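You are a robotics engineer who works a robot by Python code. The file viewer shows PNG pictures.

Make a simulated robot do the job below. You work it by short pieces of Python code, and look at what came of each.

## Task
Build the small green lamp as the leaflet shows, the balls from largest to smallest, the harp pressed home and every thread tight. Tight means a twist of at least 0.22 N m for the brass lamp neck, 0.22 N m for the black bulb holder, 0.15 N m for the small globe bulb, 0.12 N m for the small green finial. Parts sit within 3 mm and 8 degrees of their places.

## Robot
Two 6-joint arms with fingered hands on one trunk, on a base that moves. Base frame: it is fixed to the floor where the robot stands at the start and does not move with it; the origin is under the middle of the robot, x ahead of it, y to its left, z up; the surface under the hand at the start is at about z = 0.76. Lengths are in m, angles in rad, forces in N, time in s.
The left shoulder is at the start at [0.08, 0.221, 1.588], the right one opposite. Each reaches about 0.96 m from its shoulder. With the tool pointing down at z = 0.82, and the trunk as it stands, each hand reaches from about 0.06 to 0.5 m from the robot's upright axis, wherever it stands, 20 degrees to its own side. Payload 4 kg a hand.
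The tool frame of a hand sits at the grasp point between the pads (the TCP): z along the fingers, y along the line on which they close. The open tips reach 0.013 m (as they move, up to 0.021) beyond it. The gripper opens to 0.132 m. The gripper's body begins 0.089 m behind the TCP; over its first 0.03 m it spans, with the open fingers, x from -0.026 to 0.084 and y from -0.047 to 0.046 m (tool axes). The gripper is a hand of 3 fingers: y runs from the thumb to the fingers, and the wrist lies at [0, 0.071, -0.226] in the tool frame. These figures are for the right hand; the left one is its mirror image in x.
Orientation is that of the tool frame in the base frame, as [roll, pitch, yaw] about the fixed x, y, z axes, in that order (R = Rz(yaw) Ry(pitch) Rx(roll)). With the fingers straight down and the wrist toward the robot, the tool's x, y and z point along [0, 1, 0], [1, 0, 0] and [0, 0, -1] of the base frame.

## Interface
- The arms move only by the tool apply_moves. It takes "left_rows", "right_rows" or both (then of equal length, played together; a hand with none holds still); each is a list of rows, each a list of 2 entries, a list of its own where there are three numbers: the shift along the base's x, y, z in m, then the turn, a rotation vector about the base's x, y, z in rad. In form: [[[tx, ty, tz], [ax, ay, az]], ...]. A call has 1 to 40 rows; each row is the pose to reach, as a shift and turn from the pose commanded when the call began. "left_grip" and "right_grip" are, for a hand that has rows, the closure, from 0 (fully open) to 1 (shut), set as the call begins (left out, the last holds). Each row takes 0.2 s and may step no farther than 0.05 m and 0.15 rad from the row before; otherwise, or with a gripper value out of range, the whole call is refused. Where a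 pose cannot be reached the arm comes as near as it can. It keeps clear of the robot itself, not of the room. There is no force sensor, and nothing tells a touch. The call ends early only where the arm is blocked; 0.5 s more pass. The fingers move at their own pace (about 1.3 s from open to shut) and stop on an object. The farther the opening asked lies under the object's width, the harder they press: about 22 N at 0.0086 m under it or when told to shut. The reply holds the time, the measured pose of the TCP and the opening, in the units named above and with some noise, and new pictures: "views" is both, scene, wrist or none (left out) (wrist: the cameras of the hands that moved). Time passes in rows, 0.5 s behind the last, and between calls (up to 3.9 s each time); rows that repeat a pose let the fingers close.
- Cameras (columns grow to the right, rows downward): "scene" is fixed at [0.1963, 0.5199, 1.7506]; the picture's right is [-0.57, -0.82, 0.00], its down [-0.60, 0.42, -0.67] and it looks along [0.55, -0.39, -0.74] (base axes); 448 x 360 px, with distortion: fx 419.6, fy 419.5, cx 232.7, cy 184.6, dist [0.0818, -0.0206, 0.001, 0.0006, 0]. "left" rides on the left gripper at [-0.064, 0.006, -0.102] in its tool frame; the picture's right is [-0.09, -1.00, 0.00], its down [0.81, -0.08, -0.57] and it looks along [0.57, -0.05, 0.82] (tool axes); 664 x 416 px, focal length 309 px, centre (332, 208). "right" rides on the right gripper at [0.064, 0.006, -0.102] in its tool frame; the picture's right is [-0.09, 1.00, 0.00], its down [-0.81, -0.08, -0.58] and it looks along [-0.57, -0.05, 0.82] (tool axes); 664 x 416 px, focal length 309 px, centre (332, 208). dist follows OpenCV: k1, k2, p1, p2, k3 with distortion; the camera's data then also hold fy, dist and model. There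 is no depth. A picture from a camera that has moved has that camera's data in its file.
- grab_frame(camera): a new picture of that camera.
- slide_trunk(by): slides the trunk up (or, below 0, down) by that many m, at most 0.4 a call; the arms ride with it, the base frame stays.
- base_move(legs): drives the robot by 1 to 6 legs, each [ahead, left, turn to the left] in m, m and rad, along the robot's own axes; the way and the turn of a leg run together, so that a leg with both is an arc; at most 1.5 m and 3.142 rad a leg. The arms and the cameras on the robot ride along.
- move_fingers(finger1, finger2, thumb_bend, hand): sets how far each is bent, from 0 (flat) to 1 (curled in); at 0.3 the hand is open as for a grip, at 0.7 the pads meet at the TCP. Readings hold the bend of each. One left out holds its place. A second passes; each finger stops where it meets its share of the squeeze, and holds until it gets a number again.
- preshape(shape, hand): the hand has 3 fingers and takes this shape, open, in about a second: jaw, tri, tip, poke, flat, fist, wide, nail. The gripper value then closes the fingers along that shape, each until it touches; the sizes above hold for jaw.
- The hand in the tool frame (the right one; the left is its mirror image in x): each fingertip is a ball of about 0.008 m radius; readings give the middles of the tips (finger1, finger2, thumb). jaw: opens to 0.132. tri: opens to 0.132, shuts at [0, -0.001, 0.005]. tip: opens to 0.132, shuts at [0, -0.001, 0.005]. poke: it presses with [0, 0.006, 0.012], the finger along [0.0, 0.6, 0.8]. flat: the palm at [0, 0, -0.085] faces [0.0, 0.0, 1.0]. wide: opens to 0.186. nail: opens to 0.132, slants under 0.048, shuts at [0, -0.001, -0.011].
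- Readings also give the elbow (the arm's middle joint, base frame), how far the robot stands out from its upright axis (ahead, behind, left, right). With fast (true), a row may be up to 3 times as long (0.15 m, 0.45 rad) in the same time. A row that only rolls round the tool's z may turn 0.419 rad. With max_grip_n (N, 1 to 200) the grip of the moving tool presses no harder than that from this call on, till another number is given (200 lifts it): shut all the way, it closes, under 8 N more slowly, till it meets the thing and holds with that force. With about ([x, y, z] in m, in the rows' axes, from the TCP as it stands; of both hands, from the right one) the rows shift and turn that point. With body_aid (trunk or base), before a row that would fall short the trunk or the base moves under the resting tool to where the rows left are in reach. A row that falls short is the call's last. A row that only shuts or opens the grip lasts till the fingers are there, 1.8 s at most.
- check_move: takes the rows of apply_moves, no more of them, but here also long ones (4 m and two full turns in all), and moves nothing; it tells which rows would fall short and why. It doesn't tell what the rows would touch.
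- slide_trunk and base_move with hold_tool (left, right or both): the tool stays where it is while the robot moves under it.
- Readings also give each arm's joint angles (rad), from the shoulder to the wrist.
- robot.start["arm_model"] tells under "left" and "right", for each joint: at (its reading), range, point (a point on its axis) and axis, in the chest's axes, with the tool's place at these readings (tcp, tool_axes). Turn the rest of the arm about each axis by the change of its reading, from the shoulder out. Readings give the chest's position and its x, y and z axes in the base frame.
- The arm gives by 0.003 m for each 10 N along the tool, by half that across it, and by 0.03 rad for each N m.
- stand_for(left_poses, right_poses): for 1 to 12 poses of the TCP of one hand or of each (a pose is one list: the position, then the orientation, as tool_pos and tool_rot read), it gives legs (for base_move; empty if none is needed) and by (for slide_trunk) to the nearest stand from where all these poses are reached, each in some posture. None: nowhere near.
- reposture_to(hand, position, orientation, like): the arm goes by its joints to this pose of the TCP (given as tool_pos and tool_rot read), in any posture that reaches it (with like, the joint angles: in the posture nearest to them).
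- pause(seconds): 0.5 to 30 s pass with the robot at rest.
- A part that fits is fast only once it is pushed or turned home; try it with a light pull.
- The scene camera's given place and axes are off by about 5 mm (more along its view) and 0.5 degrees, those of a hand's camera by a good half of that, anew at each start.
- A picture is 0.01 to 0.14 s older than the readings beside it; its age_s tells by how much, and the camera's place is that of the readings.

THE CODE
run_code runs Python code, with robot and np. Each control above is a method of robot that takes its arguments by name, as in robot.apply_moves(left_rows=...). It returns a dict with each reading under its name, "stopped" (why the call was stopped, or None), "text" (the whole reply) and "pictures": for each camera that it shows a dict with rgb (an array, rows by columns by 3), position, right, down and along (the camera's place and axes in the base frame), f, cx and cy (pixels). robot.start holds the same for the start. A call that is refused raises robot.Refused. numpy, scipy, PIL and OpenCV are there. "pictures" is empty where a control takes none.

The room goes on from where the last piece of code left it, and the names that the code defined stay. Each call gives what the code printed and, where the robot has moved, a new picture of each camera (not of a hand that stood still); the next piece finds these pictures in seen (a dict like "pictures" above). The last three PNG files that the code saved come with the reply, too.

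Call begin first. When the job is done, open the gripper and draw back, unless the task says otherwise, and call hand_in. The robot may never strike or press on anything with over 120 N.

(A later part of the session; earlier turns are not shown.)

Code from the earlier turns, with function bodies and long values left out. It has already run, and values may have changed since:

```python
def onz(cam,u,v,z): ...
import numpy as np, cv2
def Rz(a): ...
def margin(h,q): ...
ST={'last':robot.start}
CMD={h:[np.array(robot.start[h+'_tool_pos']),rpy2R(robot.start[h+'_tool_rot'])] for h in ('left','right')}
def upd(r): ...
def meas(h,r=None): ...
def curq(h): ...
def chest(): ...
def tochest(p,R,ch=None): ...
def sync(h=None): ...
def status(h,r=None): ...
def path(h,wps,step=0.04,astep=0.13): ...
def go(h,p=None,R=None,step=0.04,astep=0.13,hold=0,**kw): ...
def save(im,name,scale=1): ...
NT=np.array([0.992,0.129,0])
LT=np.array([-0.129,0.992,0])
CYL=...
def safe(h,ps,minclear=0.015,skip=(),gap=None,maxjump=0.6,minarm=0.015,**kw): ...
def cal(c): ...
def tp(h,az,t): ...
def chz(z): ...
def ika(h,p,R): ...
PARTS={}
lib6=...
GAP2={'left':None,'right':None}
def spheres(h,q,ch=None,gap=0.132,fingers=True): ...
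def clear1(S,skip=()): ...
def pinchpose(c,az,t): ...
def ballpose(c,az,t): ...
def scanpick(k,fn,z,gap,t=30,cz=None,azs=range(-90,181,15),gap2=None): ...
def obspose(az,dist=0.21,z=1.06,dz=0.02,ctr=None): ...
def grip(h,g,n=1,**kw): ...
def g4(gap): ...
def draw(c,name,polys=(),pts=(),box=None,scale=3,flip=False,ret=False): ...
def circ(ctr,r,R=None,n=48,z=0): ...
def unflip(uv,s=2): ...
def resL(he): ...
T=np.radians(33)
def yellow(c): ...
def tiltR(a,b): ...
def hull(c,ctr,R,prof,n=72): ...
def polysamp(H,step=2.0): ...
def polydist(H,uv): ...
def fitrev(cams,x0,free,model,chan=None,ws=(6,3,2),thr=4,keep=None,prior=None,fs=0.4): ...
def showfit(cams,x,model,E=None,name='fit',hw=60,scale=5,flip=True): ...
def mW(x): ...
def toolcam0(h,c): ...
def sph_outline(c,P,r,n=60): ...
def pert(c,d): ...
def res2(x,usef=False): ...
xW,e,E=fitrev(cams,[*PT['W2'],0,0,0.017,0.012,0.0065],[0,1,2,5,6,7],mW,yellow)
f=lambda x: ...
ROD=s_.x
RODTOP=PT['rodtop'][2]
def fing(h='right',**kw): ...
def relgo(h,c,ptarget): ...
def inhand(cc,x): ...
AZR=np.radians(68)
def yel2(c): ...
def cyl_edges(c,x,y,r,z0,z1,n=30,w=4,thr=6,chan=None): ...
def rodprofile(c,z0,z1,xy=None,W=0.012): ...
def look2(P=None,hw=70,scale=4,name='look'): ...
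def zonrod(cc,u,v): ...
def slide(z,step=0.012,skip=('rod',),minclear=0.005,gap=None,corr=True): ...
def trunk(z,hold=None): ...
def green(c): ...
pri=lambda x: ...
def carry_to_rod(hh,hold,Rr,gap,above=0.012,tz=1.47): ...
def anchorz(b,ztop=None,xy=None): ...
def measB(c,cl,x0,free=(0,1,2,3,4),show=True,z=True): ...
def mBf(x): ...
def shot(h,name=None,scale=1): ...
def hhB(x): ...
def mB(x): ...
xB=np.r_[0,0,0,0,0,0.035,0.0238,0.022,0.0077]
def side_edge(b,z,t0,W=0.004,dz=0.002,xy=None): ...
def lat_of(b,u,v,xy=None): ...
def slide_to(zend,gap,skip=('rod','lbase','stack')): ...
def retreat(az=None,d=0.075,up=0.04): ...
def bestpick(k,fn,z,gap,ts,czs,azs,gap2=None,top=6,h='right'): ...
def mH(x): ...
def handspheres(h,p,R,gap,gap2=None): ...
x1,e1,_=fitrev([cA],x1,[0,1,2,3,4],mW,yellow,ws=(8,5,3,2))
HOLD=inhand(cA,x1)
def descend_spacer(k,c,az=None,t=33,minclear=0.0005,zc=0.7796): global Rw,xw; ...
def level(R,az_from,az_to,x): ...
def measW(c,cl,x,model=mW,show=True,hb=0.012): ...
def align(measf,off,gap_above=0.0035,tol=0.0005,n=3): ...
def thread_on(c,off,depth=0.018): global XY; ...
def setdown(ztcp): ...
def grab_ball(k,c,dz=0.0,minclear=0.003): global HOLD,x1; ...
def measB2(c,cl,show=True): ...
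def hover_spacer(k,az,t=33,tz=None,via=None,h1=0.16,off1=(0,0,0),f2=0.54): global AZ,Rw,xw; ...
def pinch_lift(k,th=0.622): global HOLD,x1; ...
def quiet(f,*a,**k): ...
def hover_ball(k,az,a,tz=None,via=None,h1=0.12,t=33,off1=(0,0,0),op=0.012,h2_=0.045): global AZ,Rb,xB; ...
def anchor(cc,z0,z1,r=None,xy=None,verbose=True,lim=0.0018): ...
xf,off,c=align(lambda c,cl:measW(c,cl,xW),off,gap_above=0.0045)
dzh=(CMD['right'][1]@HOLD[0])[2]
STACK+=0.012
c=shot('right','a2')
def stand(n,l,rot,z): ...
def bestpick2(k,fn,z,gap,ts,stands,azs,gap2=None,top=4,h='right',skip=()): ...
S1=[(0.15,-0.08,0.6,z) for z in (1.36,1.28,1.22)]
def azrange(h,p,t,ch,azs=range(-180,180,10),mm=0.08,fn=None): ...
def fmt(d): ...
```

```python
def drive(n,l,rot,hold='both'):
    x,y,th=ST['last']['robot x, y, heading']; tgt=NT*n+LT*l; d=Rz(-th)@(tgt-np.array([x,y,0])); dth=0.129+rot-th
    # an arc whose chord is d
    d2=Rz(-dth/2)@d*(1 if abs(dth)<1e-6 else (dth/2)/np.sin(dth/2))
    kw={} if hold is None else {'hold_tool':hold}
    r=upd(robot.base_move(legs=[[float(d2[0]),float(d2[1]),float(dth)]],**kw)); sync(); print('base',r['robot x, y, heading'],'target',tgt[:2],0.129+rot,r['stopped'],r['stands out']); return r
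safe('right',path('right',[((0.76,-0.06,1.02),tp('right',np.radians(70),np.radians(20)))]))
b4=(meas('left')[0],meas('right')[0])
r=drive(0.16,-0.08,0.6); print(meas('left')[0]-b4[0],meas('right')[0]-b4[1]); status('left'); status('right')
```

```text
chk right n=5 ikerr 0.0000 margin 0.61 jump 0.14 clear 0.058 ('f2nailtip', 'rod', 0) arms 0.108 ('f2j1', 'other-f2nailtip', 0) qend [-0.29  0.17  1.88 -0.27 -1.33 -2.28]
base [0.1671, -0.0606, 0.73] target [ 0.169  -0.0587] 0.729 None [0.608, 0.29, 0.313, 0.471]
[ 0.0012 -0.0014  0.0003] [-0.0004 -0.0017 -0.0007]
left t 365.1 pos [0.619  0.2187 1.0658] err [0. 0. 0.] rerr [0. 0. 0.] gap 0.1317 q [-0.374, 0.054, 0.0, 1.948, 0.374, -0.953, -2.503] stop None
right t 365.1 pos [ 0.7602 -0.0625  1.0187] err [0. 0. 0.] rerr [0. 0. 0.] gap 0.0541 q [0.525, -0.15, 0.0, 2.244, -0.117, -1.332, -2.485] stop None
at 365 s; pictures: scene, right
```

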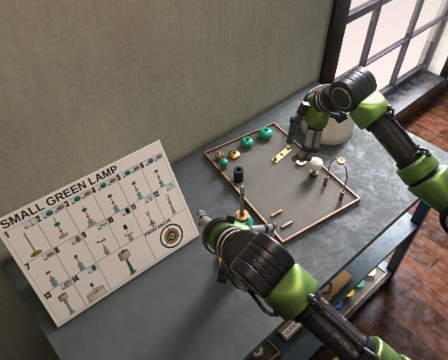

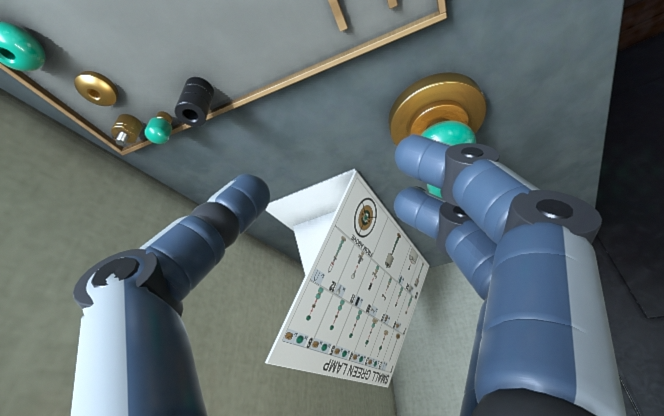

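```python
T15=np.radians(15)
safe('right',path('right',[((0.93,-0.16,0.95),tp('right',np.radians(35),T15))]))
trunk(1.30,hold='right'); status('left'); print(clear1(spheres('left',curq('left'))),clear1(spheres('right',curq('right'),gap=0.054)))
c=hover_ball('B4',20,0.0258,t=15,h1=0.10,op=0.011)
```

```text
chk right n=6 ikerr 0.0000 margin 0.42 jump 0.14 clear 0.129 ('f1nailtip', 'bulb', 5) arms 0.241 ('fore', 'other-f2nailtip', 2) qend [ 0.65  0.25  1.58 -0.5  -1.28 -2.  ]
trunk [0.1707, -0.0569, 1.3008] None
left t 370.6 pos [0.6195 0.2174 0.8952] err [0. 0. 0.] rerr [0. 0. 0.] gap 0.1317 q [-0.374, 0.052, 0.0, 1.95, 0.374, -0.953, -2.501] stop None
(0.07470859688481583, 'thnailtip', 'stack') (0.0870540049926615, 'fore', 'harpW3')
chk right n=7 ikerr 0.0000 margin 0.39 jump 0.21 clear 0.020 ('f1nailtip', 'B4', 6) arms 0.245 ('upper', 'other-f2nailtip', 0) qend [ 0.73  0.68  1.05 -0.59 -1.29 -1.79]
B4 [ 1.0611 -0.2171  0.7829  0.      0.      0.0259  0.0181  0.0164  0.0077] 0.19061715193053885 prior [1.0632, -0.2182]
at 373 s; pictures: scene, right, left, fit.png
```

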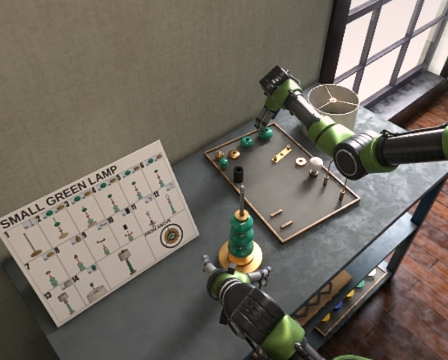

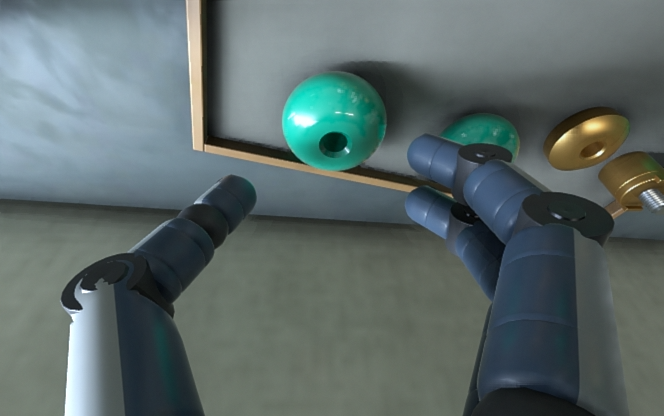

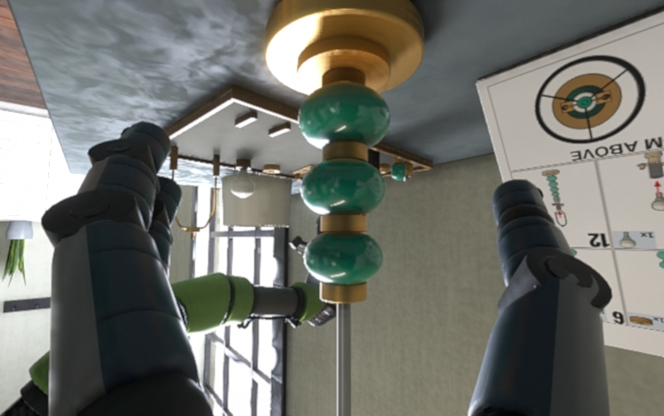

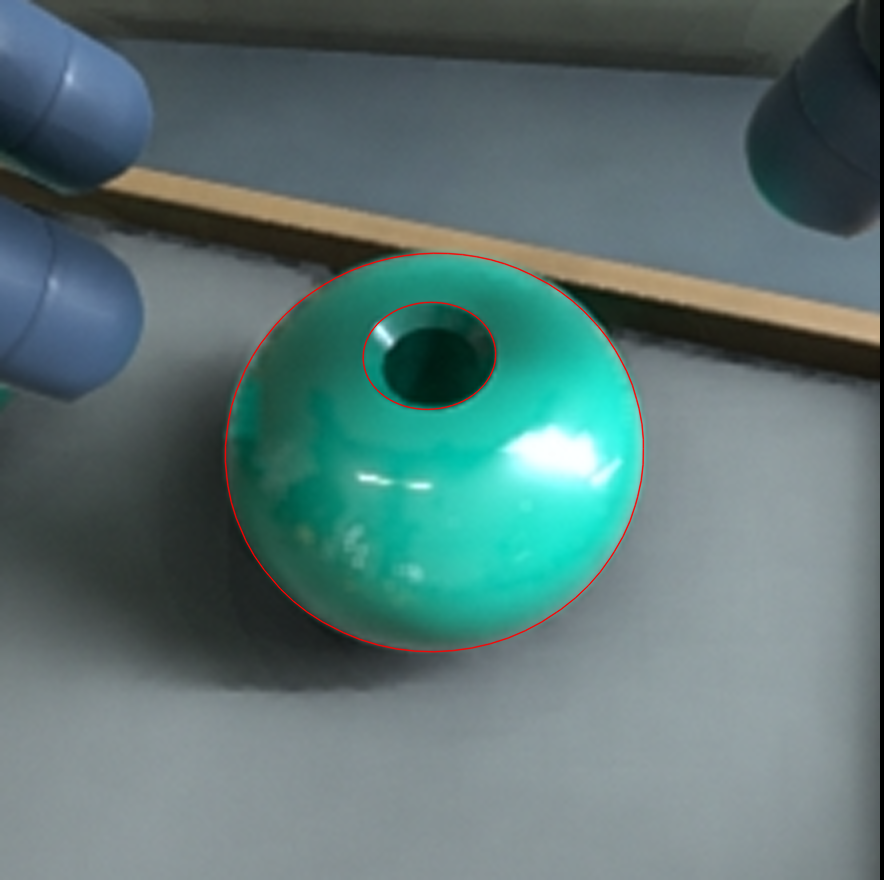

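```python
grab_ball('B4',c,dz=0.0015,minclear=0.002)
```

```text
chk right n=4 ikerr 0.0000 margin 0.73 jump 0.03 clear 0.007 ('f2dist', 'B5', 3) arms 0.275 ('upper', 'other-f2nailtip', 3) qend [ 0.72  0.66  0.98 -0.61 -1.22 -1.73]
near fit [ 1.0608 -0.2177  0.7836] 0.24728531168591417
corr [ 0.3163  0.0396 -0.8935]
chk right n=3 ikerr 0.0000 margin 0.80 jump 0.02 clear 0.006 ('f2j2', 'B5', 2) arms 0.275 ('upper', 'other-f2nailtip', 0) qend [ 0.72  0.67  0.95 -0.62 -1.2  -1.71]
right t 375.4 pos [ 1.0605 -0.2172  0.7882] err [ 1.1 -1.  -1.2] rerr [0.002 0.006 0.   ] gap 0.0616 q [0.73, 0.661, 0.0, 0.969, -0.607, -1.201, -1.73] stop None
[[0.0113, 0.0312, 0.005], [-0.0117, 0.0302, 0.0045], [0.0001, -0.0312, 0.0038]] 0.0449
right t 378.2 pos [ 1.0584 -0.2175  0.8202] err [-1.  -1.3  0.8] rerr [0.004 0.005 0.002] gap 0.0449 q [0.73, 0.658, 0.0, 1.058, -0.59, -1.272, -1.782] stop None
hold [0.     0.0013 0.0059] 0.32044646054851
at 378 s; pictures: scene, right, fit.png
```

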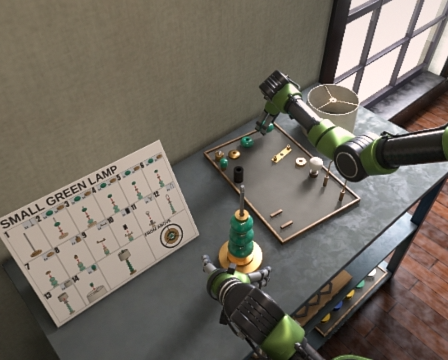

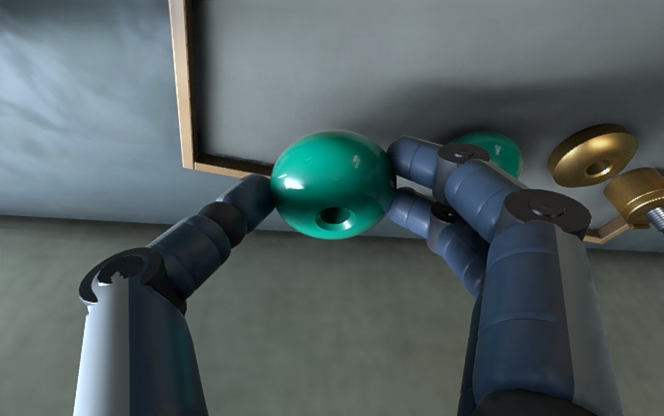

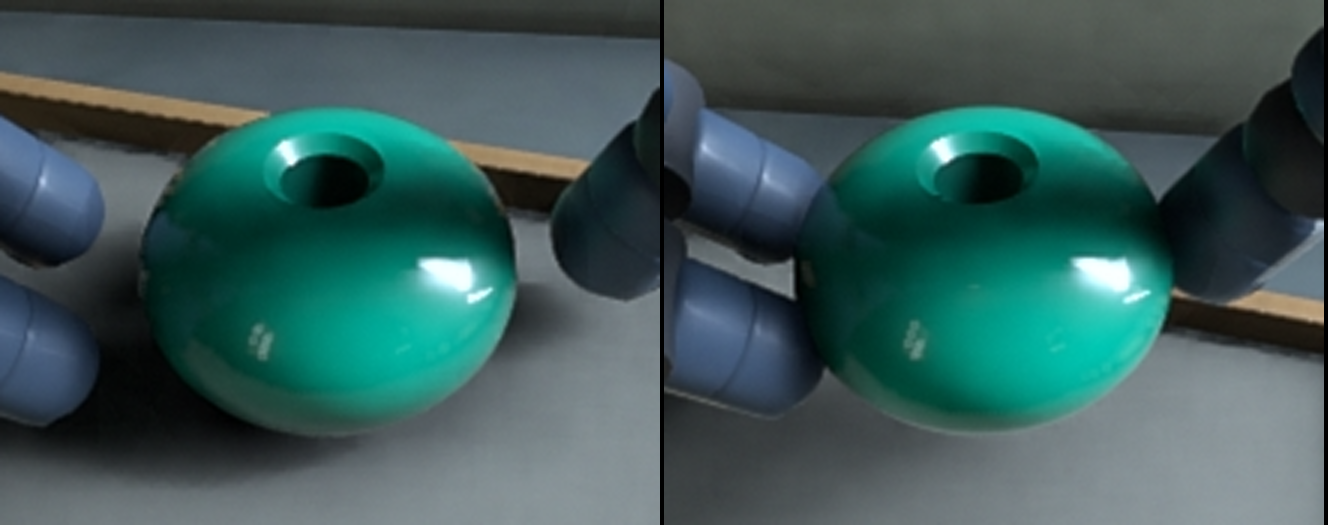

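```python
def back_to_rod(hh,hold,Rr,gap,above=0.012,tz=1.55):
    p0=CMD['right'][0]
    safe('right',path('right',[((p0[0],p0[1],0.86),None,0.02),((0.92,-0.10,0.88),Rr,0.03)]),gap=gap,minclear=0.005)
    trunk(chest()[0][2]+1.066-meas('left')[0][2]); trunk(tz,hold='both')
    pr=np.array([ROD[0],ROD[1],RODTOP+above+hh])-Rr@hold
    safe('right',path('right',[((0.78,0.05,pr[2]+0.02),Rr,0.03),(pr+[0,0,0.015],Rr,0.025),(pr,Rr,0.01)]),gap=gap,minclear=0.008); status('right')
Rr=tp('right',AZR,T15)
back_to_rod(xB[7],HOLD[0],Rr,0.047)
c=shot('right'); cl=shot('left'); xf,off=measB2(c,cl)
```

```text
chk right n=10 ikerr 0.0000 margin 0.42 jump 0.14 clear 0.028 ('f2nailtip', 'B5', 0) arms 0.239 ('upper', 'other-f2nailtip', 9) qend [ 0.63  0.3   1.81 -0.13 -1.39 -2.59]
trunk [0.1711, -0.0573, 1.4711] None
trunk [0.172, -0.0568, 1.5488] None
chk right n=15 ikerr 0.0000 margin 0.37 jump 0.07 clear 0.030 ('f1tip', 'rod', 14) arms 0.077 ('f1j2', 'other-f2tip', 14) qend [-0.16  0.05  2.03 -0.59 -1.6  -1.94]
right t 389.9 pos [0.6986 0.1453 1.0917] err [-0.5  1.7 -0.5] rerr [-0.002 -0.001 -0.005] gap 0.0452 q [-0.159, 0.042, 0.0, 2.044, -0.593, -1.606, -1.943] stop None
  anchor right shift -0.48 width 9.90
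  anchor left shift 0.52 width 9.70
  anchor z 0.50
  right only [ 0.2989  0.5071 11.9875] 0.233579230243663
  left edge -26.15171061282643
  depth corr -1.4 bottom offset mm [-0.0543 -0.2295 12.7783]
at 390 s; pictures: scene, right, left, fit.png
```

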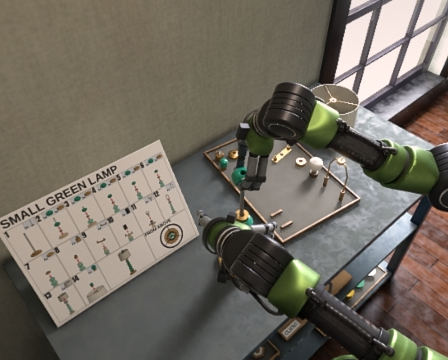

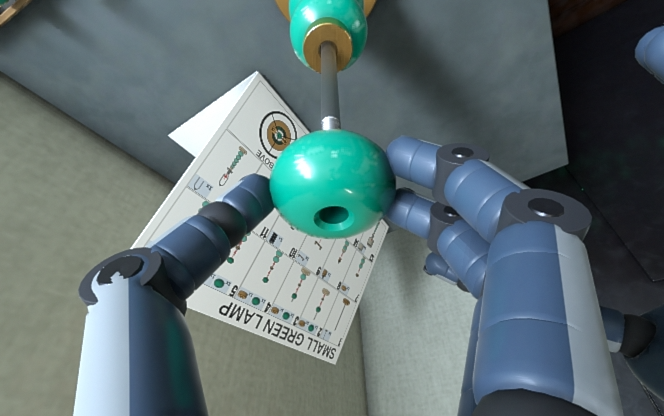

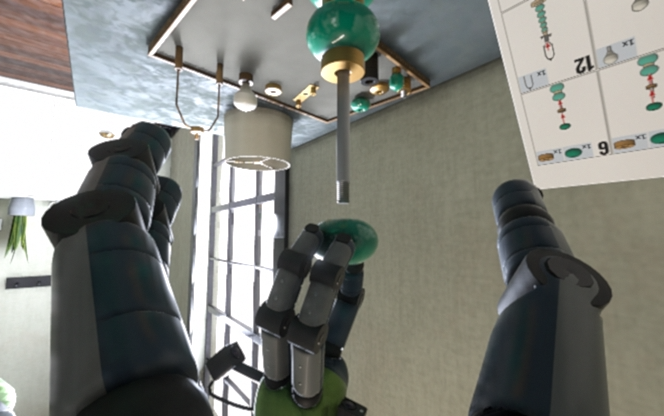

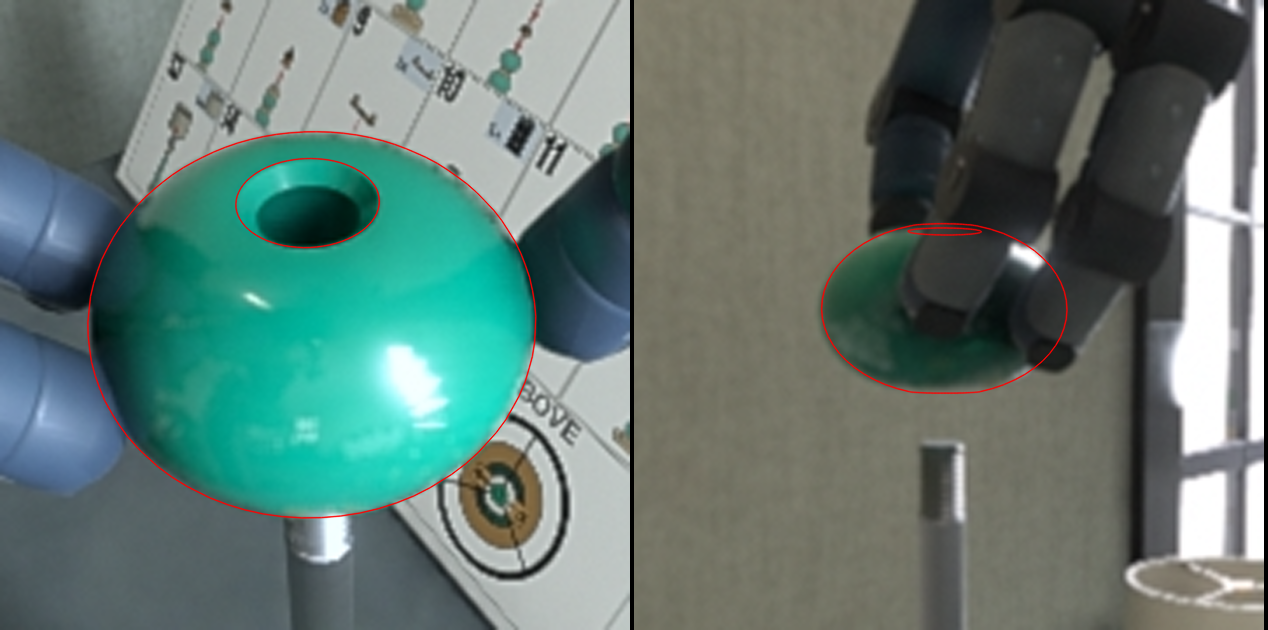

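```python
xf,off,c=quiet(align,lambda c,cl:measB2(c,cl,show=False),off,gap_above=0.005,tol=0.0007); print(off)
thread_on(c,off,depth=0.02)
dzh=(CMD['right'][1]@HOLD[0])[2]
slide_to(STACK+xB[7]-dzh+0.005,0.047,skip=('lbase','stack','stack2')); setdown(STACK+xB[7]-dzh-0.001)
c,cl=look2()
grip('right',g4(0.066)); retreat(d=0.07,up=0.06)
STACK+=2*xB[7]; CYL['stack3']=[ROD[0],ROD[1],0.026,STACK]; CYL.pop('stack2'); print(STACK)
```

```text
[-0.0001 -0.0004  0.0054]
right t 392.2 pos [0.6998 0.1449 1.0744] err [0.6 0.6 0.3] rerr [-0.002 -0.001 -0.005] gap 0.0452 q [-0.159, 0.026, 0.0, 2.007, -0.593, -1.56, -1.913] stop None
right t 393.0 pos [0.7016 0.1452 1.069 ] err [ 2.4  0.9 -0.1] rerr [-0.002 -0.001 -0.005] gap 0.0452 q [-0.159, 0.021, 0.0, 1.997, -0.593, -1.55, -1.906] stop None
right t 394.1 pos [0.6997 0.145  1.0595] err [0.5 0.7 0.4] rerr [-0.002 -0.001 -0.005] gap 0.0452 q [-0.159, 0.012, 0.0, 1.976, -0.593, -1.524, -1.888] stop None
chk right n=5 ikerr 0.0000 margin 0.51 jump 0.03 clear 0.019 ('f1tip', 'rod', 0) arms 0.060 ('f1j1', 'other-f2nailtip', 3) qend [-0.16 -0.01  1.85 -0.6  -1.4  -1.81]
right t 395.5 pos [0.6987 0.1441 1.0087] err [-0.2  0.3 -0.4] rerr [-0.002 -0.001 -0.005] gap 0.0452 q [-0.159, -0.021, 0.0, 1.861, -0.602, -1.401, -1.806] stop None
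chk right n=2 ikerr 0.0000 margin 0.64 jump 0.04 clear 0.013 ('palm', 'rod', 1) arms 0.063 ('f1j1', 'other-f2nailtip', 0) qend [-0.16 -0.02  1.79 -0.61 -1.34 -1.77]
right t 396.4 pos [0.6996 0.1436 0.9896] err [ 0.4 -0.3  2.4] rerr [-0.002 -0.001 -0.005] gap 0.0452 q [-0.159, -0.028, 0.0, 1.806, -0.609, -1.351, -1.77] stop None
right t 397.8 pos [0.6991 0.1448 0.9792] err [-0.1  0.9  0.7] rerr [-0.001 -0.    -0.005] gap 0.0452 q [-0.159, -0.028, 0.0, 1.78, -0.613, -1.33, -1.754] stop None
chk right n=8 ikerr 0.0000 margin 0.47 jump 0.06 clear 0.008 ('palm', 'rod', 0) arms 0.056 ('f2j1', 'other-f2nailtip', 5) qend [-0.09 -0.17  2.1  -0.56 -1.44 -1.91]
0.9925838652636756
at 401 s; pictures: scene, right, look.png
```

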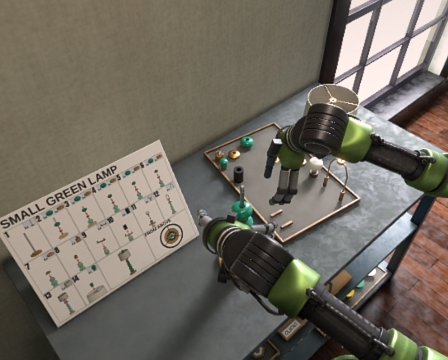

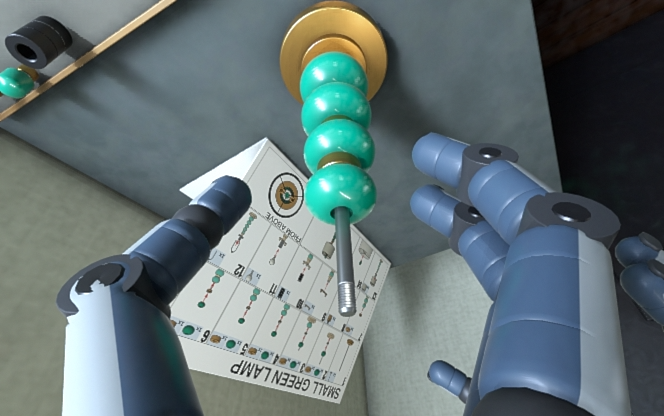

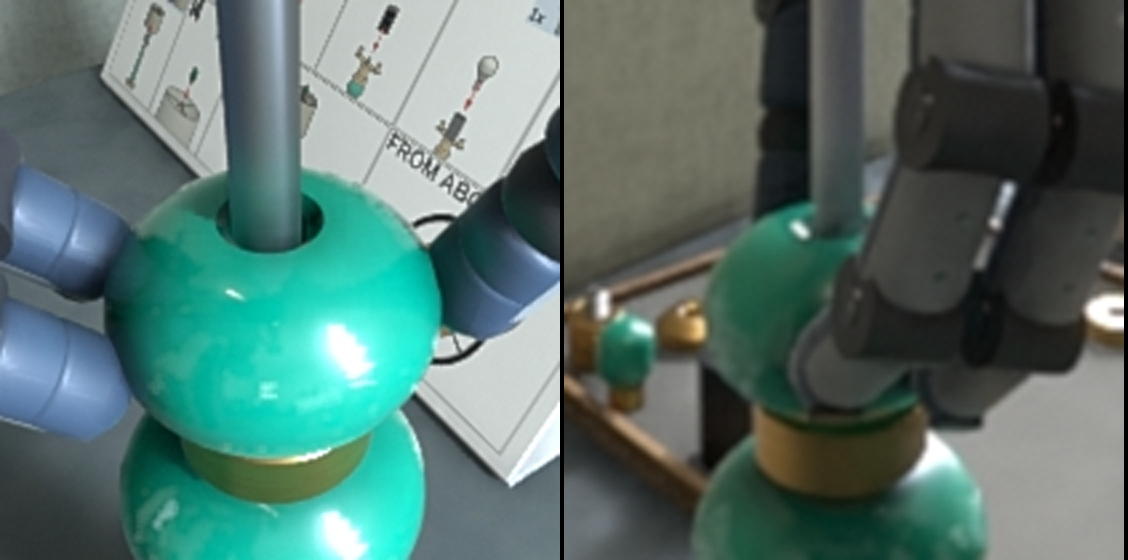

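```python
def bestnow(k,fn,z,gap,ts,czs,azs,**kw):
    x,y,th=ST['last']['robot x, y, heading']; c_=chest()[0]
    return bestpick2(k,fn,z,gap,ts,[(round(float(c_@NT),3),round(float(c_@LT),3),round(th-0.129,3),cz) for cz in czs],azs,**kw)
o=bestnow('W3',ballpose,0.779,0.044,[0],[1.55,1.47,1.40],range(0,130,5),top=6)
```

```text
W3
  c9.2 az30 t0 f1j1-bulb m0.95 (0.162, -0.079, 0.601, 1.47) [ 0.7  0.3  1.  -0.7 -1.1 -1.8] arm 0.075
  c8.3 az25 t0 thdist-rim2 m0.89 (0.162, -0.079, 0.601, 1.47) [ 0.7  0.3  1.  -0.7 -1.1 -1.7] arm 0.078
  c7.3 az20 t0 thdist-rim2 m0.84 (0.162, -0.079, 0.601, 1.47) [ 0.7  0.4  1.  -0.7 -1.2 -1.7] arm 0.081
  c6.6 az15 t0 thdist-rim2 m0.79 (0.162, -0.079, 0.601, 1.47) [ 0.7  0.4  0.9 -0.7 -1.2 -1.6] arm 0.084
  c6.1 az10 t0 thdist-rim2 m0.75 (0.162, -0.079, 0.601, 1.47) [ 0.7  0.4  0.9 -0.7 -1.3 -1.5] arm 0.087
  c5.8 az5 t0 thdist-rim2 m0.70 (0.162, -0.079, 0.601, 1.47) [ 0.7  0.4  0.9 -0.7 -1.3 -1.4] arm 0.090
at 401 s; pictures: none, as the robot has not moved
```

```python
AZ=np.radians(28); Rw=tp('right',AZ,0); G3=np.array([0,0.0008,0.005])
pw=np.array([PARTS['W3'][0],PARTS['W3'][1],0.779])-Rw@G3
grip('right',g4(0.044),max_grip_n=12)
safe('right',path('right',[((0.76,-0.04,1.05),tp('right',np.radians(55),0.15)),((0.86,-0.15,1.0),tp('right',np.radians(40),0.1))]))
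trunk(1.47,hold='both')
safe('right',path('right',[(pw+[0,0,0.14],Rw),(pw+[0,0,0.04],Rw,0.02)]),minclear=0.004)
c=shot('right'); cA=cal(c); x=xW.copy(); x[:3]=[PARTS['W3'][0],PARTS['W3'][1],0.7785]; x[3:5]=0
xw,e,_=fitrev([cA],x,[0,1],mW,None); print(xw[:3],e,'prior',PARTS['W3'][:2]); showfit([cA],xw,mW,hw=130,scale=3); status('right')
```

```text
chk right n=8 ikerr 0.0000 margin 0.47 jump 0.11 clear 0.057 ('f2nailtip', 'stack3', 0) arms 0.101 ('f2j1', 'other-f2nailtip', 0) qend [ 0.58  0.13  1.67 -0.55 -1.35 -2.09]
trunk [0.1716, -0.0566, 1.4737] None
chk right n=8 ikerr 0.0000 margin 0.50 jump 0.13 clear 0.012 ('f1j2', 'bulb', 7) arms 0.241 ('fore', 'other-f2nailtip', 0) qend [ 0.72  0.29  1.17 -0.67 -1.18 -1.88]
[ 0.8875 -0.2324  0.7785] 0.27993008342392045 prior [np.float64(0.8868332679341456), np.float64(-0.23119433190902342)]
right t 409.1 pos [ 0.8878 -0.2328  0.8234] err [ 0.6 -0.9 -0.6] rerr [ 0.009 -0.005  0.003] gap 0.0434 q [0.731, 0.276, 0.0, 1.196, -0.649, -1.178, -1.899] stop None
at 409 s; pictures: scene, right, fit.png
```

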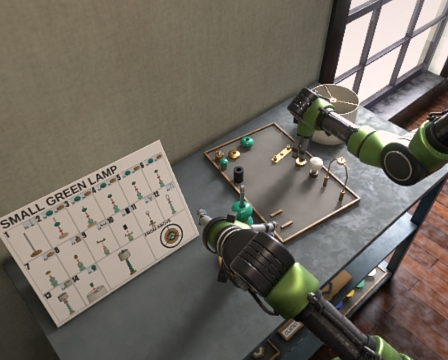

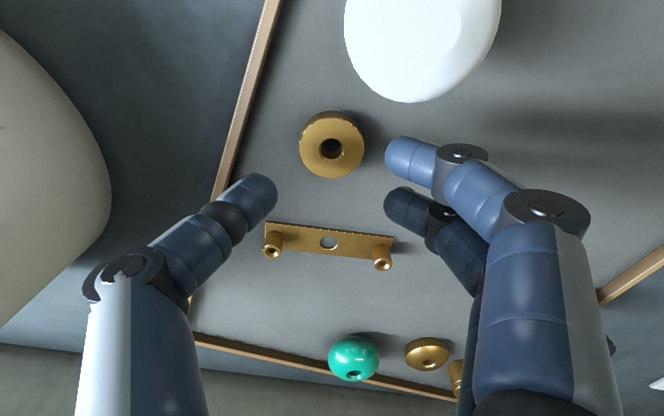

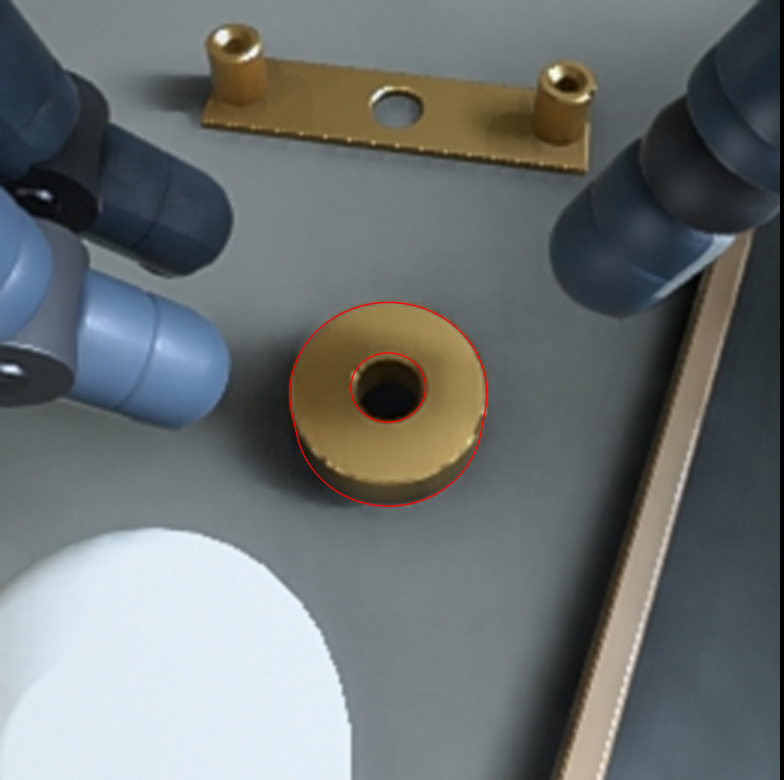

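```python
def grab_vert(k,c,x,model,zc,close,force,G=G3,minclear=0.002,lift=0.02,chan=None):
    global HOLD,x1
    R=CMD['right'][1]; pc=relgo('right',c,np.array([x[0],x[1],zc])-R@G)
    safe('right',path('right',[(pc+[0,0,0.008],None,0.01)]),skip=(k,'floor'),minclear=minclear)
    c=shot('right'); cA=cal(c); x,e,_=fitrev([cA],x,[0,1],model,chan,ws=(4,3,2)); pc2=relgo('right',c,np.array([x[0],x[1],zc])-R@G); print('corr',(pc2-pc)*1000,e); pc=(pc+2*pc2)/3
    safe('right',path('right',[(pc,None,0.003)]),skip=(k,'floor'),minclear=minclear); status('right'); c0=shot('right')
    x0_,e,_=fitrev([cal(c0)],x,[0,1,2],model,chan,ws=(4,3,2)); h0=inhand(cal(c0),x0_)[0]; print('before closing',h0)
    r=grip('right',g4(close),n=2,max_grip_n=force); print(r['right_fingertips'],r['right_finger_gap'])
    go('right',CMD['right'][0]+[0,0,lift],step=0.005); status('right')
    c=shot('right'); cA=cal(c); p_,R_=cA['tool']; x1=x.copy(); x1[:3]=p_+R_@h0
    x1,e,_=fitrev([cA],x1,[0,1,2],model,chan,ws=(7,4,3)); x1,e,_=fitrev([cA],x1,[0,1,2,3,4],model,chan,ws=(3,2,2)); HOLD=inhand(cA,x1); print(x1[:5],e,'hold',HOLD[0]); PARTS.pop(k,None)
    showfit([cA],x1,model,hw=110,scale=4)
grab_vert('W3',c,xw,mW,0.7792,0.018,12)
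```

```text
chk right n=4 ikerr 0.0000 margin 0.85 jump 0.06 clear 0.011 ('f1j1', 'bulb', 3) arms 0.253 ('upper', 'other-f2nailtip', 3) qend [ 0.72  0.32  1.04 -0.7  -1.1  -1.81]
corr [0.4819 0.9776 0.0073] 0.2853313219021629
chk right n=3 ikerr 0.0000 margin 0.92 jump 0.04 clear 0.010 ('thdist', 'rim2', 2) arms 0.253 ('upper', 'other-f2nailtip', 2) qend [ 0.72  0.33  1.   -0.71 -1.08 -1.79]
right t 411.6 pos [ 0.8871 -0.232   0.7851] err [-0.6 -0.7  0. ] rerr [ 0.008 -0.001  0.004] gap 0.0434 q [0.73, 0.318, 0.0, 1.018, -0.691, -1.07, -1.805] stop None
before closing [0.0007 0.0011 0.0051]
[[0.012, 0.021, 0.0043], [-0.0128, 0.0207, 0.0052], [-0.0004, -0.0208, 0.0028]] 0.0271
right t 414.6 pos [ 0.8867 -0.2311  0.8049] err [-1.   0.2 -0.2] rerr [ 0.009 -0.004  0.003] gap 0.0271 q [0.728, 0.291, 0.0, 1.119, -0.667, -1.129, -1.855] stop None
[ 0.8858 -0.2309  0.8006  0.0273  0.0337] 0.2455786927697341 hold [0.001  0.0013 0.0039]
at 415 s; pictures: scene, right, fit.png
```

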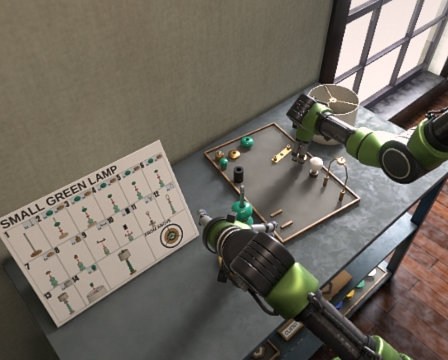

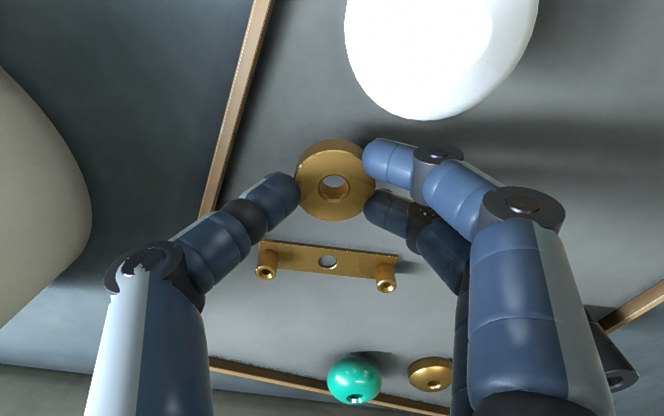

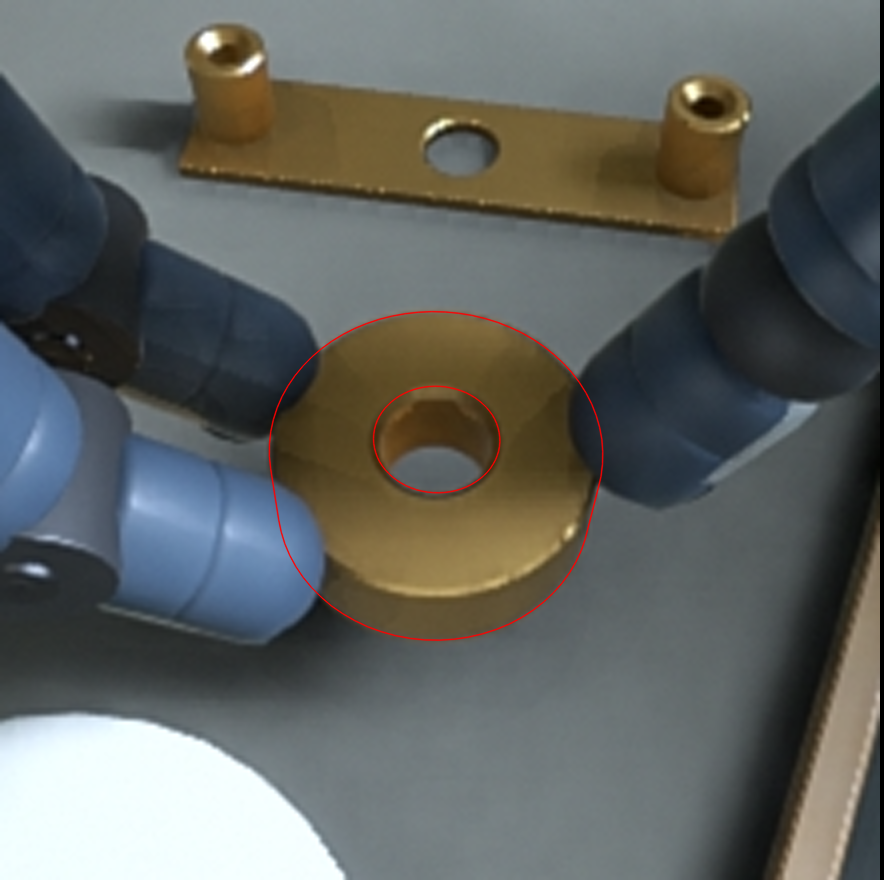

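```python
ZR=[RODTOP-0.058,RODTOP-0.038]; ZL=[RODTOP-0.045,RODTOP-0.018]
def measW(c,cl,x,model=mW,show=True,hb=0.012,zf=0.75):
    a=anchor(cal(c),*ZR); b=anchorz(anchor(cal(cl),*ZL))
    p_,R_=a['tool']; x=x.copy(); x[:3]=p_+R_@HOLD[0]; x[3:5]=0
    xr,e,_=fitrev([a],x,[0,1,2,3,4],model,None,ws=(4,3,2)); print('  right only',(xr[:3]-[ROD[0],ROD[1],RODTOP])*1000,xr[3:5],e)
    u=xr[:3]-a['position']; u/=np.linalg.norm(u)
    r=x[5]; zc=xr[2]-hb*zf
    e0=side_edge(b,zc,-r,W=0.005,dz=0.0015); e1=side_edge(b,zc,r,W=0.005,dz=0.0015); print('  left edges',e0*1000,e1*1000)
    lat=(e0+e1)/2 if abs(e1-e0-2*r)<0.0012 else e0+r
    w=ROD[:2]-b['position'][:2]; w/=np.linalg.norm(w); v=np.array([w[1],-w[0],0])
    ctr=xr[:3]-tiltR(xr[3],xr[4])[:,2]*hb*zf
    k=(lat-(ctr-[ROD[0],ROD[1],0])@v)/(u@v); xf=xr.copy(); xf[:3]+=u*k*[1,1,0.3]
    off=xf[:3]-tiltR(xf[3],xf[4])[:,2]*hb-[ROD[0],ROD[1],RODTOP]; print('  depth corr %.1f bottom offset mm'%(k*1000),off*1000)
    if show: showfit([a,b],xf,lambda x:(lambda r:(r[0],r[1],r[2][:1]))(model(x)),hw=60,scale=5)
    return xf,off
xh=x1.copy(); xh[3:5]*=0.5
Rr=level(CMD['right'][1],AZ,AZR,xh); p0=CMD['right'][0]
safe('right',path('right',[(p0+[0.005,0,0.09],None,0.02),((0.86,-0.12,0.98),Rr,0.03)]),gap=0.03,minclear=0.005)
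trunk(1.57,hold='both')
pr=np.array([ROD[0],ROD[1],RODTOP+0.012+0.012])-Rr@HOLD[0]
safe('right',path('right',[((0.78,0.05,pr[2]+0.015),Rr,0.03),(pr+[0,0,0.012],Rr,0.025),(pr,Rr,0.01)]),gap=0.03,minclear=0.008); status('right')
c=shot('right'); cl=shot('left'); xf,off=measW(c,cl,xW)
```

```text
chk right n=11 ikerr 0.0000 margin 0.40 jump 0.10 clear 0.013 ('f1j2', 'bulb', 0) arms 0.226 ('fore', 'other-f2nailtip', 10) qend [ 0.54  0.14  1.82 -0.37 -1.34 -2.6 ]
trunk [0.1715, -0.0574, 1.565] None
chk right n=15 ikerr 0.0000 margin 0.25 jump 0.06 clear 0.021 ('f1nailtip', 'rod', 14) arms 0.078 ('f2j2', 'other-thtip', 14) qend [-0.21  0.17  1.83 -0.7  -1.73 -2.03]
right t 423.4 pos [0.6989 0.1456 1.0879] err [-1.1 -0.3  1.9] rerr [-0.    -0.002  0.001] gap 0.0175 q [-0.209, 0.164, 0.0, 1.845, -0.703, -1.735, -2.037] stop None
  anchor right shift 0.07 width 10.20
  anchor left shift 1.62 width 10.30
  anchor z 1.30
  right only [-1.3072 -1.2058 28.1727] [0.0697 0.0787] 0.6538770168786527
  left edges -14.10000000000005 21.59999999999994
  depth corr -2.4 bottom offset mm [-2.838  -1.4669 16.8379]
at 423 s; pictures: scene, right, fit.png
```

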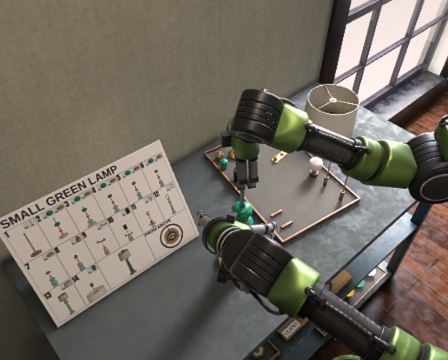

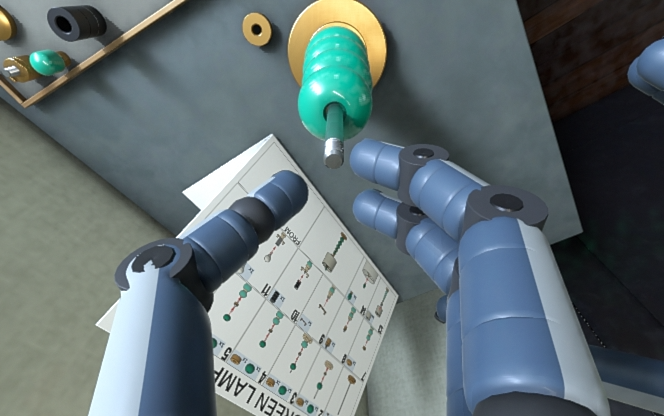

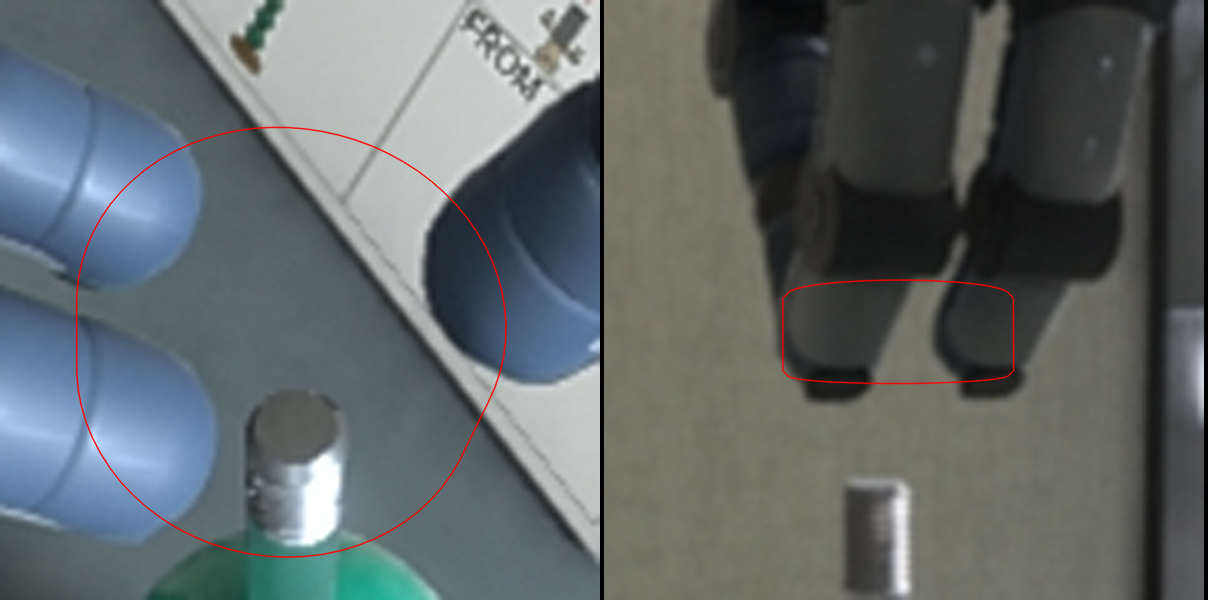

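```python
cA=cal(c); q=onz(cA,257,31,0.772); print(q)
x=xW.copy(); x[:3]=q; x[3:5]=0; xw,e,_=fitrev([cA],x,[0,1],mW,None); print(xw[:3],e); showfit([cA],xw,mW,hw=60,scale=5)
PARTS['W3']=[xw[0],xw[1],0.017,0.772]
CYL['lbase']=[ROD[0],ROD[1],0.056,0.782]
exec(lib6.replace('0.763','0.7605').replace('0.775','0.779').split('def clear1')[1].split('PSI=')[0].join(['def clear1','']))
o=bestnow('W3',pinchpose,0.7725,0.042,[20,33],[1.55,1.47],range(-20,180,10),gap2=0.05,top=8)
g=robot.grab_frame(camera='scene'); save(g['pictures']['scene']['rgb'][100:300,170:380],'scene',4)
```

```text
[0.7711 0.0798 0.772 ]
[0.7708 0.0778 0.772 ] 0.3029661452163097
W3
  c18.0 az140 t20 f2tip-lbase m0.55 (0.163, -0.078, 0.601, 1.55) [ 0.3  0.3  0.7  0.8 -0.6  2.5] arm 0.091
  c15.7 az150 t20 f1j2-rim0 m0.55 (0.163, -0.078, 0.601, 1.55) [ 0.4  0.4  0.6  0.9 -0.7  2.2] arm 0.096
  c15.4 az140 t33 f1j2-rim0 m0.51 (0.163, -0.078, 0.601, 1.47) [ 0.4  0.3  1.  -2.4  1.  -0.5] arm 0.120
  c13.9 az160 t20 f1j2-rim0 m0.62 (0.163, -0.078, 0.601, 1.47) [ 0.4  0.3  1.1  0.7 -1.   2.4] arm 0.096
  c13.1 az150 t33 f1j2-rim0 m0.54 (0.163, -0.078, 0.601, 1.47) [ 0.4  0.4  0.9 -2.3  1.1 -0.7] arm 0.127
  c13.1 az170 t20 f1j2-rim0 m0.78 (0.163, -0.078, 0.601, 1.47) [ 0.4  0.3  1.   0.7 -1.1  2.2] arm 0.096
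  c12.5 az130 t33 f2nailtip-lbase m0.45 (0.163, -0.078, 0.601, 1.47) [ 0.4  0.2  1.1 -2.4  0.9 -0.3] arm 0.117
  c11.9 az160 t33 f1j2-rim0 m0.68 (0.163, -0.078, 0.601, 1.47) [ 0.4  0.4  0.7  0.8 -1.1  2.3] arm 0.123
at 423 s; pictures: fit.png, scene.png
```

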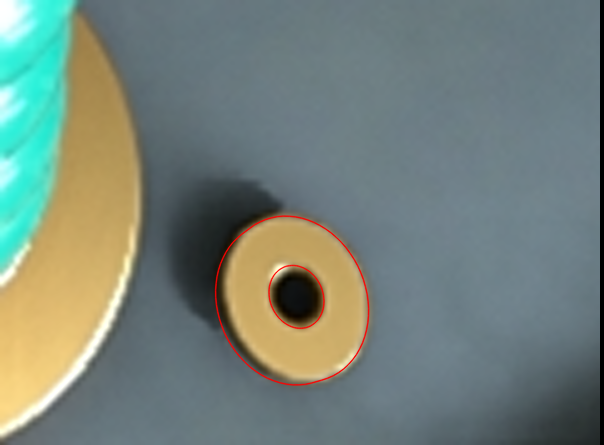

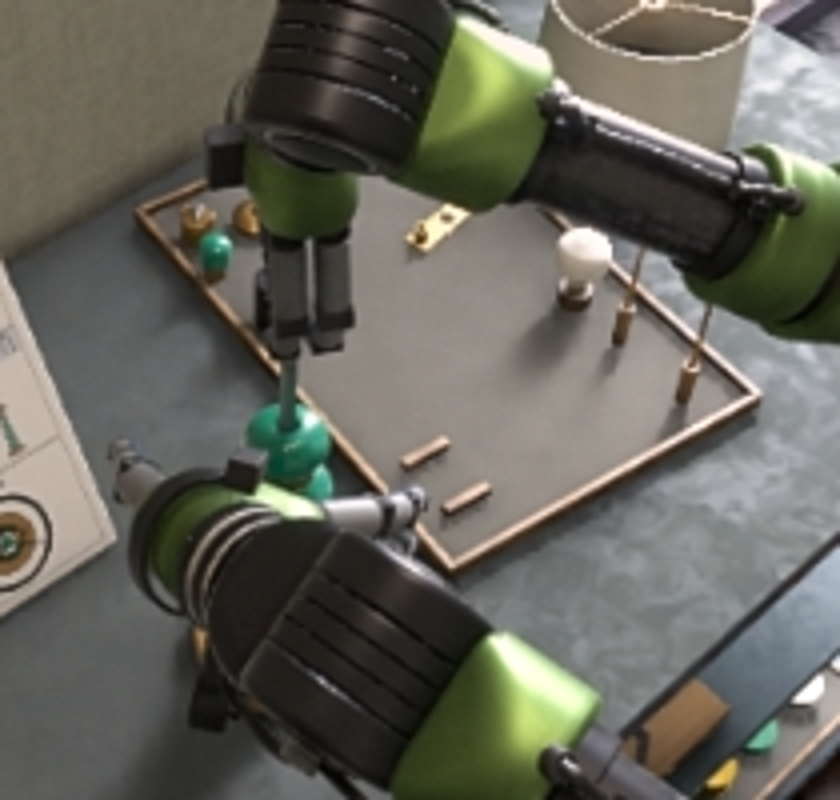

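```python
scanpick('W3',pinchpose,0.7725,0.042,t=33,cz=1.50,azs=range(40,125,5),gap2=0.05)
for az in (85,95,105): print(az,[np.round(q,2) for q in ika('right',*tochest(*pinchpose([xw[0],xw[1],0.7725],np.radians(az),T),chz(1.47)))])
```

```text
W3 40:m0.96 c-1(f1dist-lbase) | 45:m1.04 c-1(f1dist-lbase) | 50:m1.12 c-0(f1dist-lbase) | 55:m1.14 c1(f1dist-lbase) | 60:m1.13 c2(f1dist-lbase) | 65:m1.13 c3(f2tip-lbase) | 70:m1.13 c2(f2tip-lbase) | 75:m1.14 c1(f2tip-lbase) | 80:m1.15 c0(f2nailtip-lbase) | 85:m0.93 c-1(f2nailtip-lbase) | 90:m0.69 c-1(f2nailtip-lbase) | 95:m0.47 c-1(f2nailtip-lbase) | 100:m0.26 c-1(f2nailtip-lbase) | 105:m0.19 c1(f2nailtip-lbase) | 110:m0.29 c2(f2nailtip-lbase) | 115:m0.37 c4(f2nailtip-lbase) | 120:m0.44 c7(f2nailtip-lbase)
85 [array([ 0.29, -0.03,  1.36, -0.12, -0.58, -2.1 ])]
95 [array([ 0.34,  0.01,  1.33,  0.16, -0.58, -2.5 ])]
105 [array([ 0.38,  0.05,  1.27,  0.4 , -0.64, -2.85]), array([ 0.38,  0.05,  1.27, -2.74,  0.64,  0.29])]
at 423 s; pictures: none, as the robot has not moved
```

```python
AZ=np.radians(63); pw,Rw=pinchpose([xw[0],xw[1],0.7725],AZ,T)
grip('right',g4(0.048),max_grip_n=10)
safe('right',path('right',[(CMD['right'][0]+[0,0,0.01],None),((0.79,0.04,1.08),None),((0.79,0.04,0.98),Rw)]))
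trunk(1.50,hold='both')
fing(finger1=0.585,thumb_bend=0.585,finger2=0.575); GAP2['right']=0.044
safe('right',path('right',[(pw+[0.01,-0.01,0.10],Rw),(pw+[0,0,0.05],Rw,0.02)]),minclear=0.004)
c=shot('right'); cA=cal(c)
xw,e,_=fitrev([cA],xw,[0,1],mW,None); print(xw[:3],e)
def mBase(x): r,h=x[5],x[6]; return x[:3],tiltR(x[3],x[4]),[([(r,0),(r,h-0.001),(r-0.001,h)],True)]
xb,e,E=fitrev([cA],[ROD[0],ROD[1],0.7603,0,0,0.055,0.02],[5,6],mBase,None,ws=(5,3,2)); print(xb,e)
draw(cA,'fit',[circ([xb[0],xb[1],0.7603],xb[5],n=150),circ([xb[0],xb[1],0.7603+xb[6]],xb[5],n=150),circ(xw[:3],0.017)],box=(200,0,664,300),scale=2.5,flip=True)
```

```text
chk right n=11 ikerr 0.0000 margin 0.26 jump 0.11 clear 0.017 ('f2nailtip', 'rod', 1) arms 0.079 ('f1j2', 'other-f2tip', 0) qend [ 0.28 -0.12  1.77 -0.4  -0.99 -1.67]
trunk [0.1705, -0.0574, 1.505] None
{'finger1': 0.585, 'thumb_bend': 0.585, 'finger2': 0.575} [[0.0116, 0.028, 0.0049], [-0.012, 0.0302, 0.0068], [0.0003, -0.0286, 0.0041]] [0.58, 0.57, 0.58] 0.0435 None
chk right n=6 ikerr 0.0000 margin 0.73 jump 0.12 clear 0.016 ('f2j1', 'stack', 5) arms 0.110 ('fore', 'other-f2nailtip', 5) qend [ 0.15 -0.06  1.45 -0.58 -0.81 -1.37]
[0.7706 0.0787 0.772 ] 0.14099231896560127
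[0.6985 0.1455 0.7603 0.     0.     0.0584 0.0211] 0.7014351103061927
at 431 s; pictures: scene, right, fit.png
```

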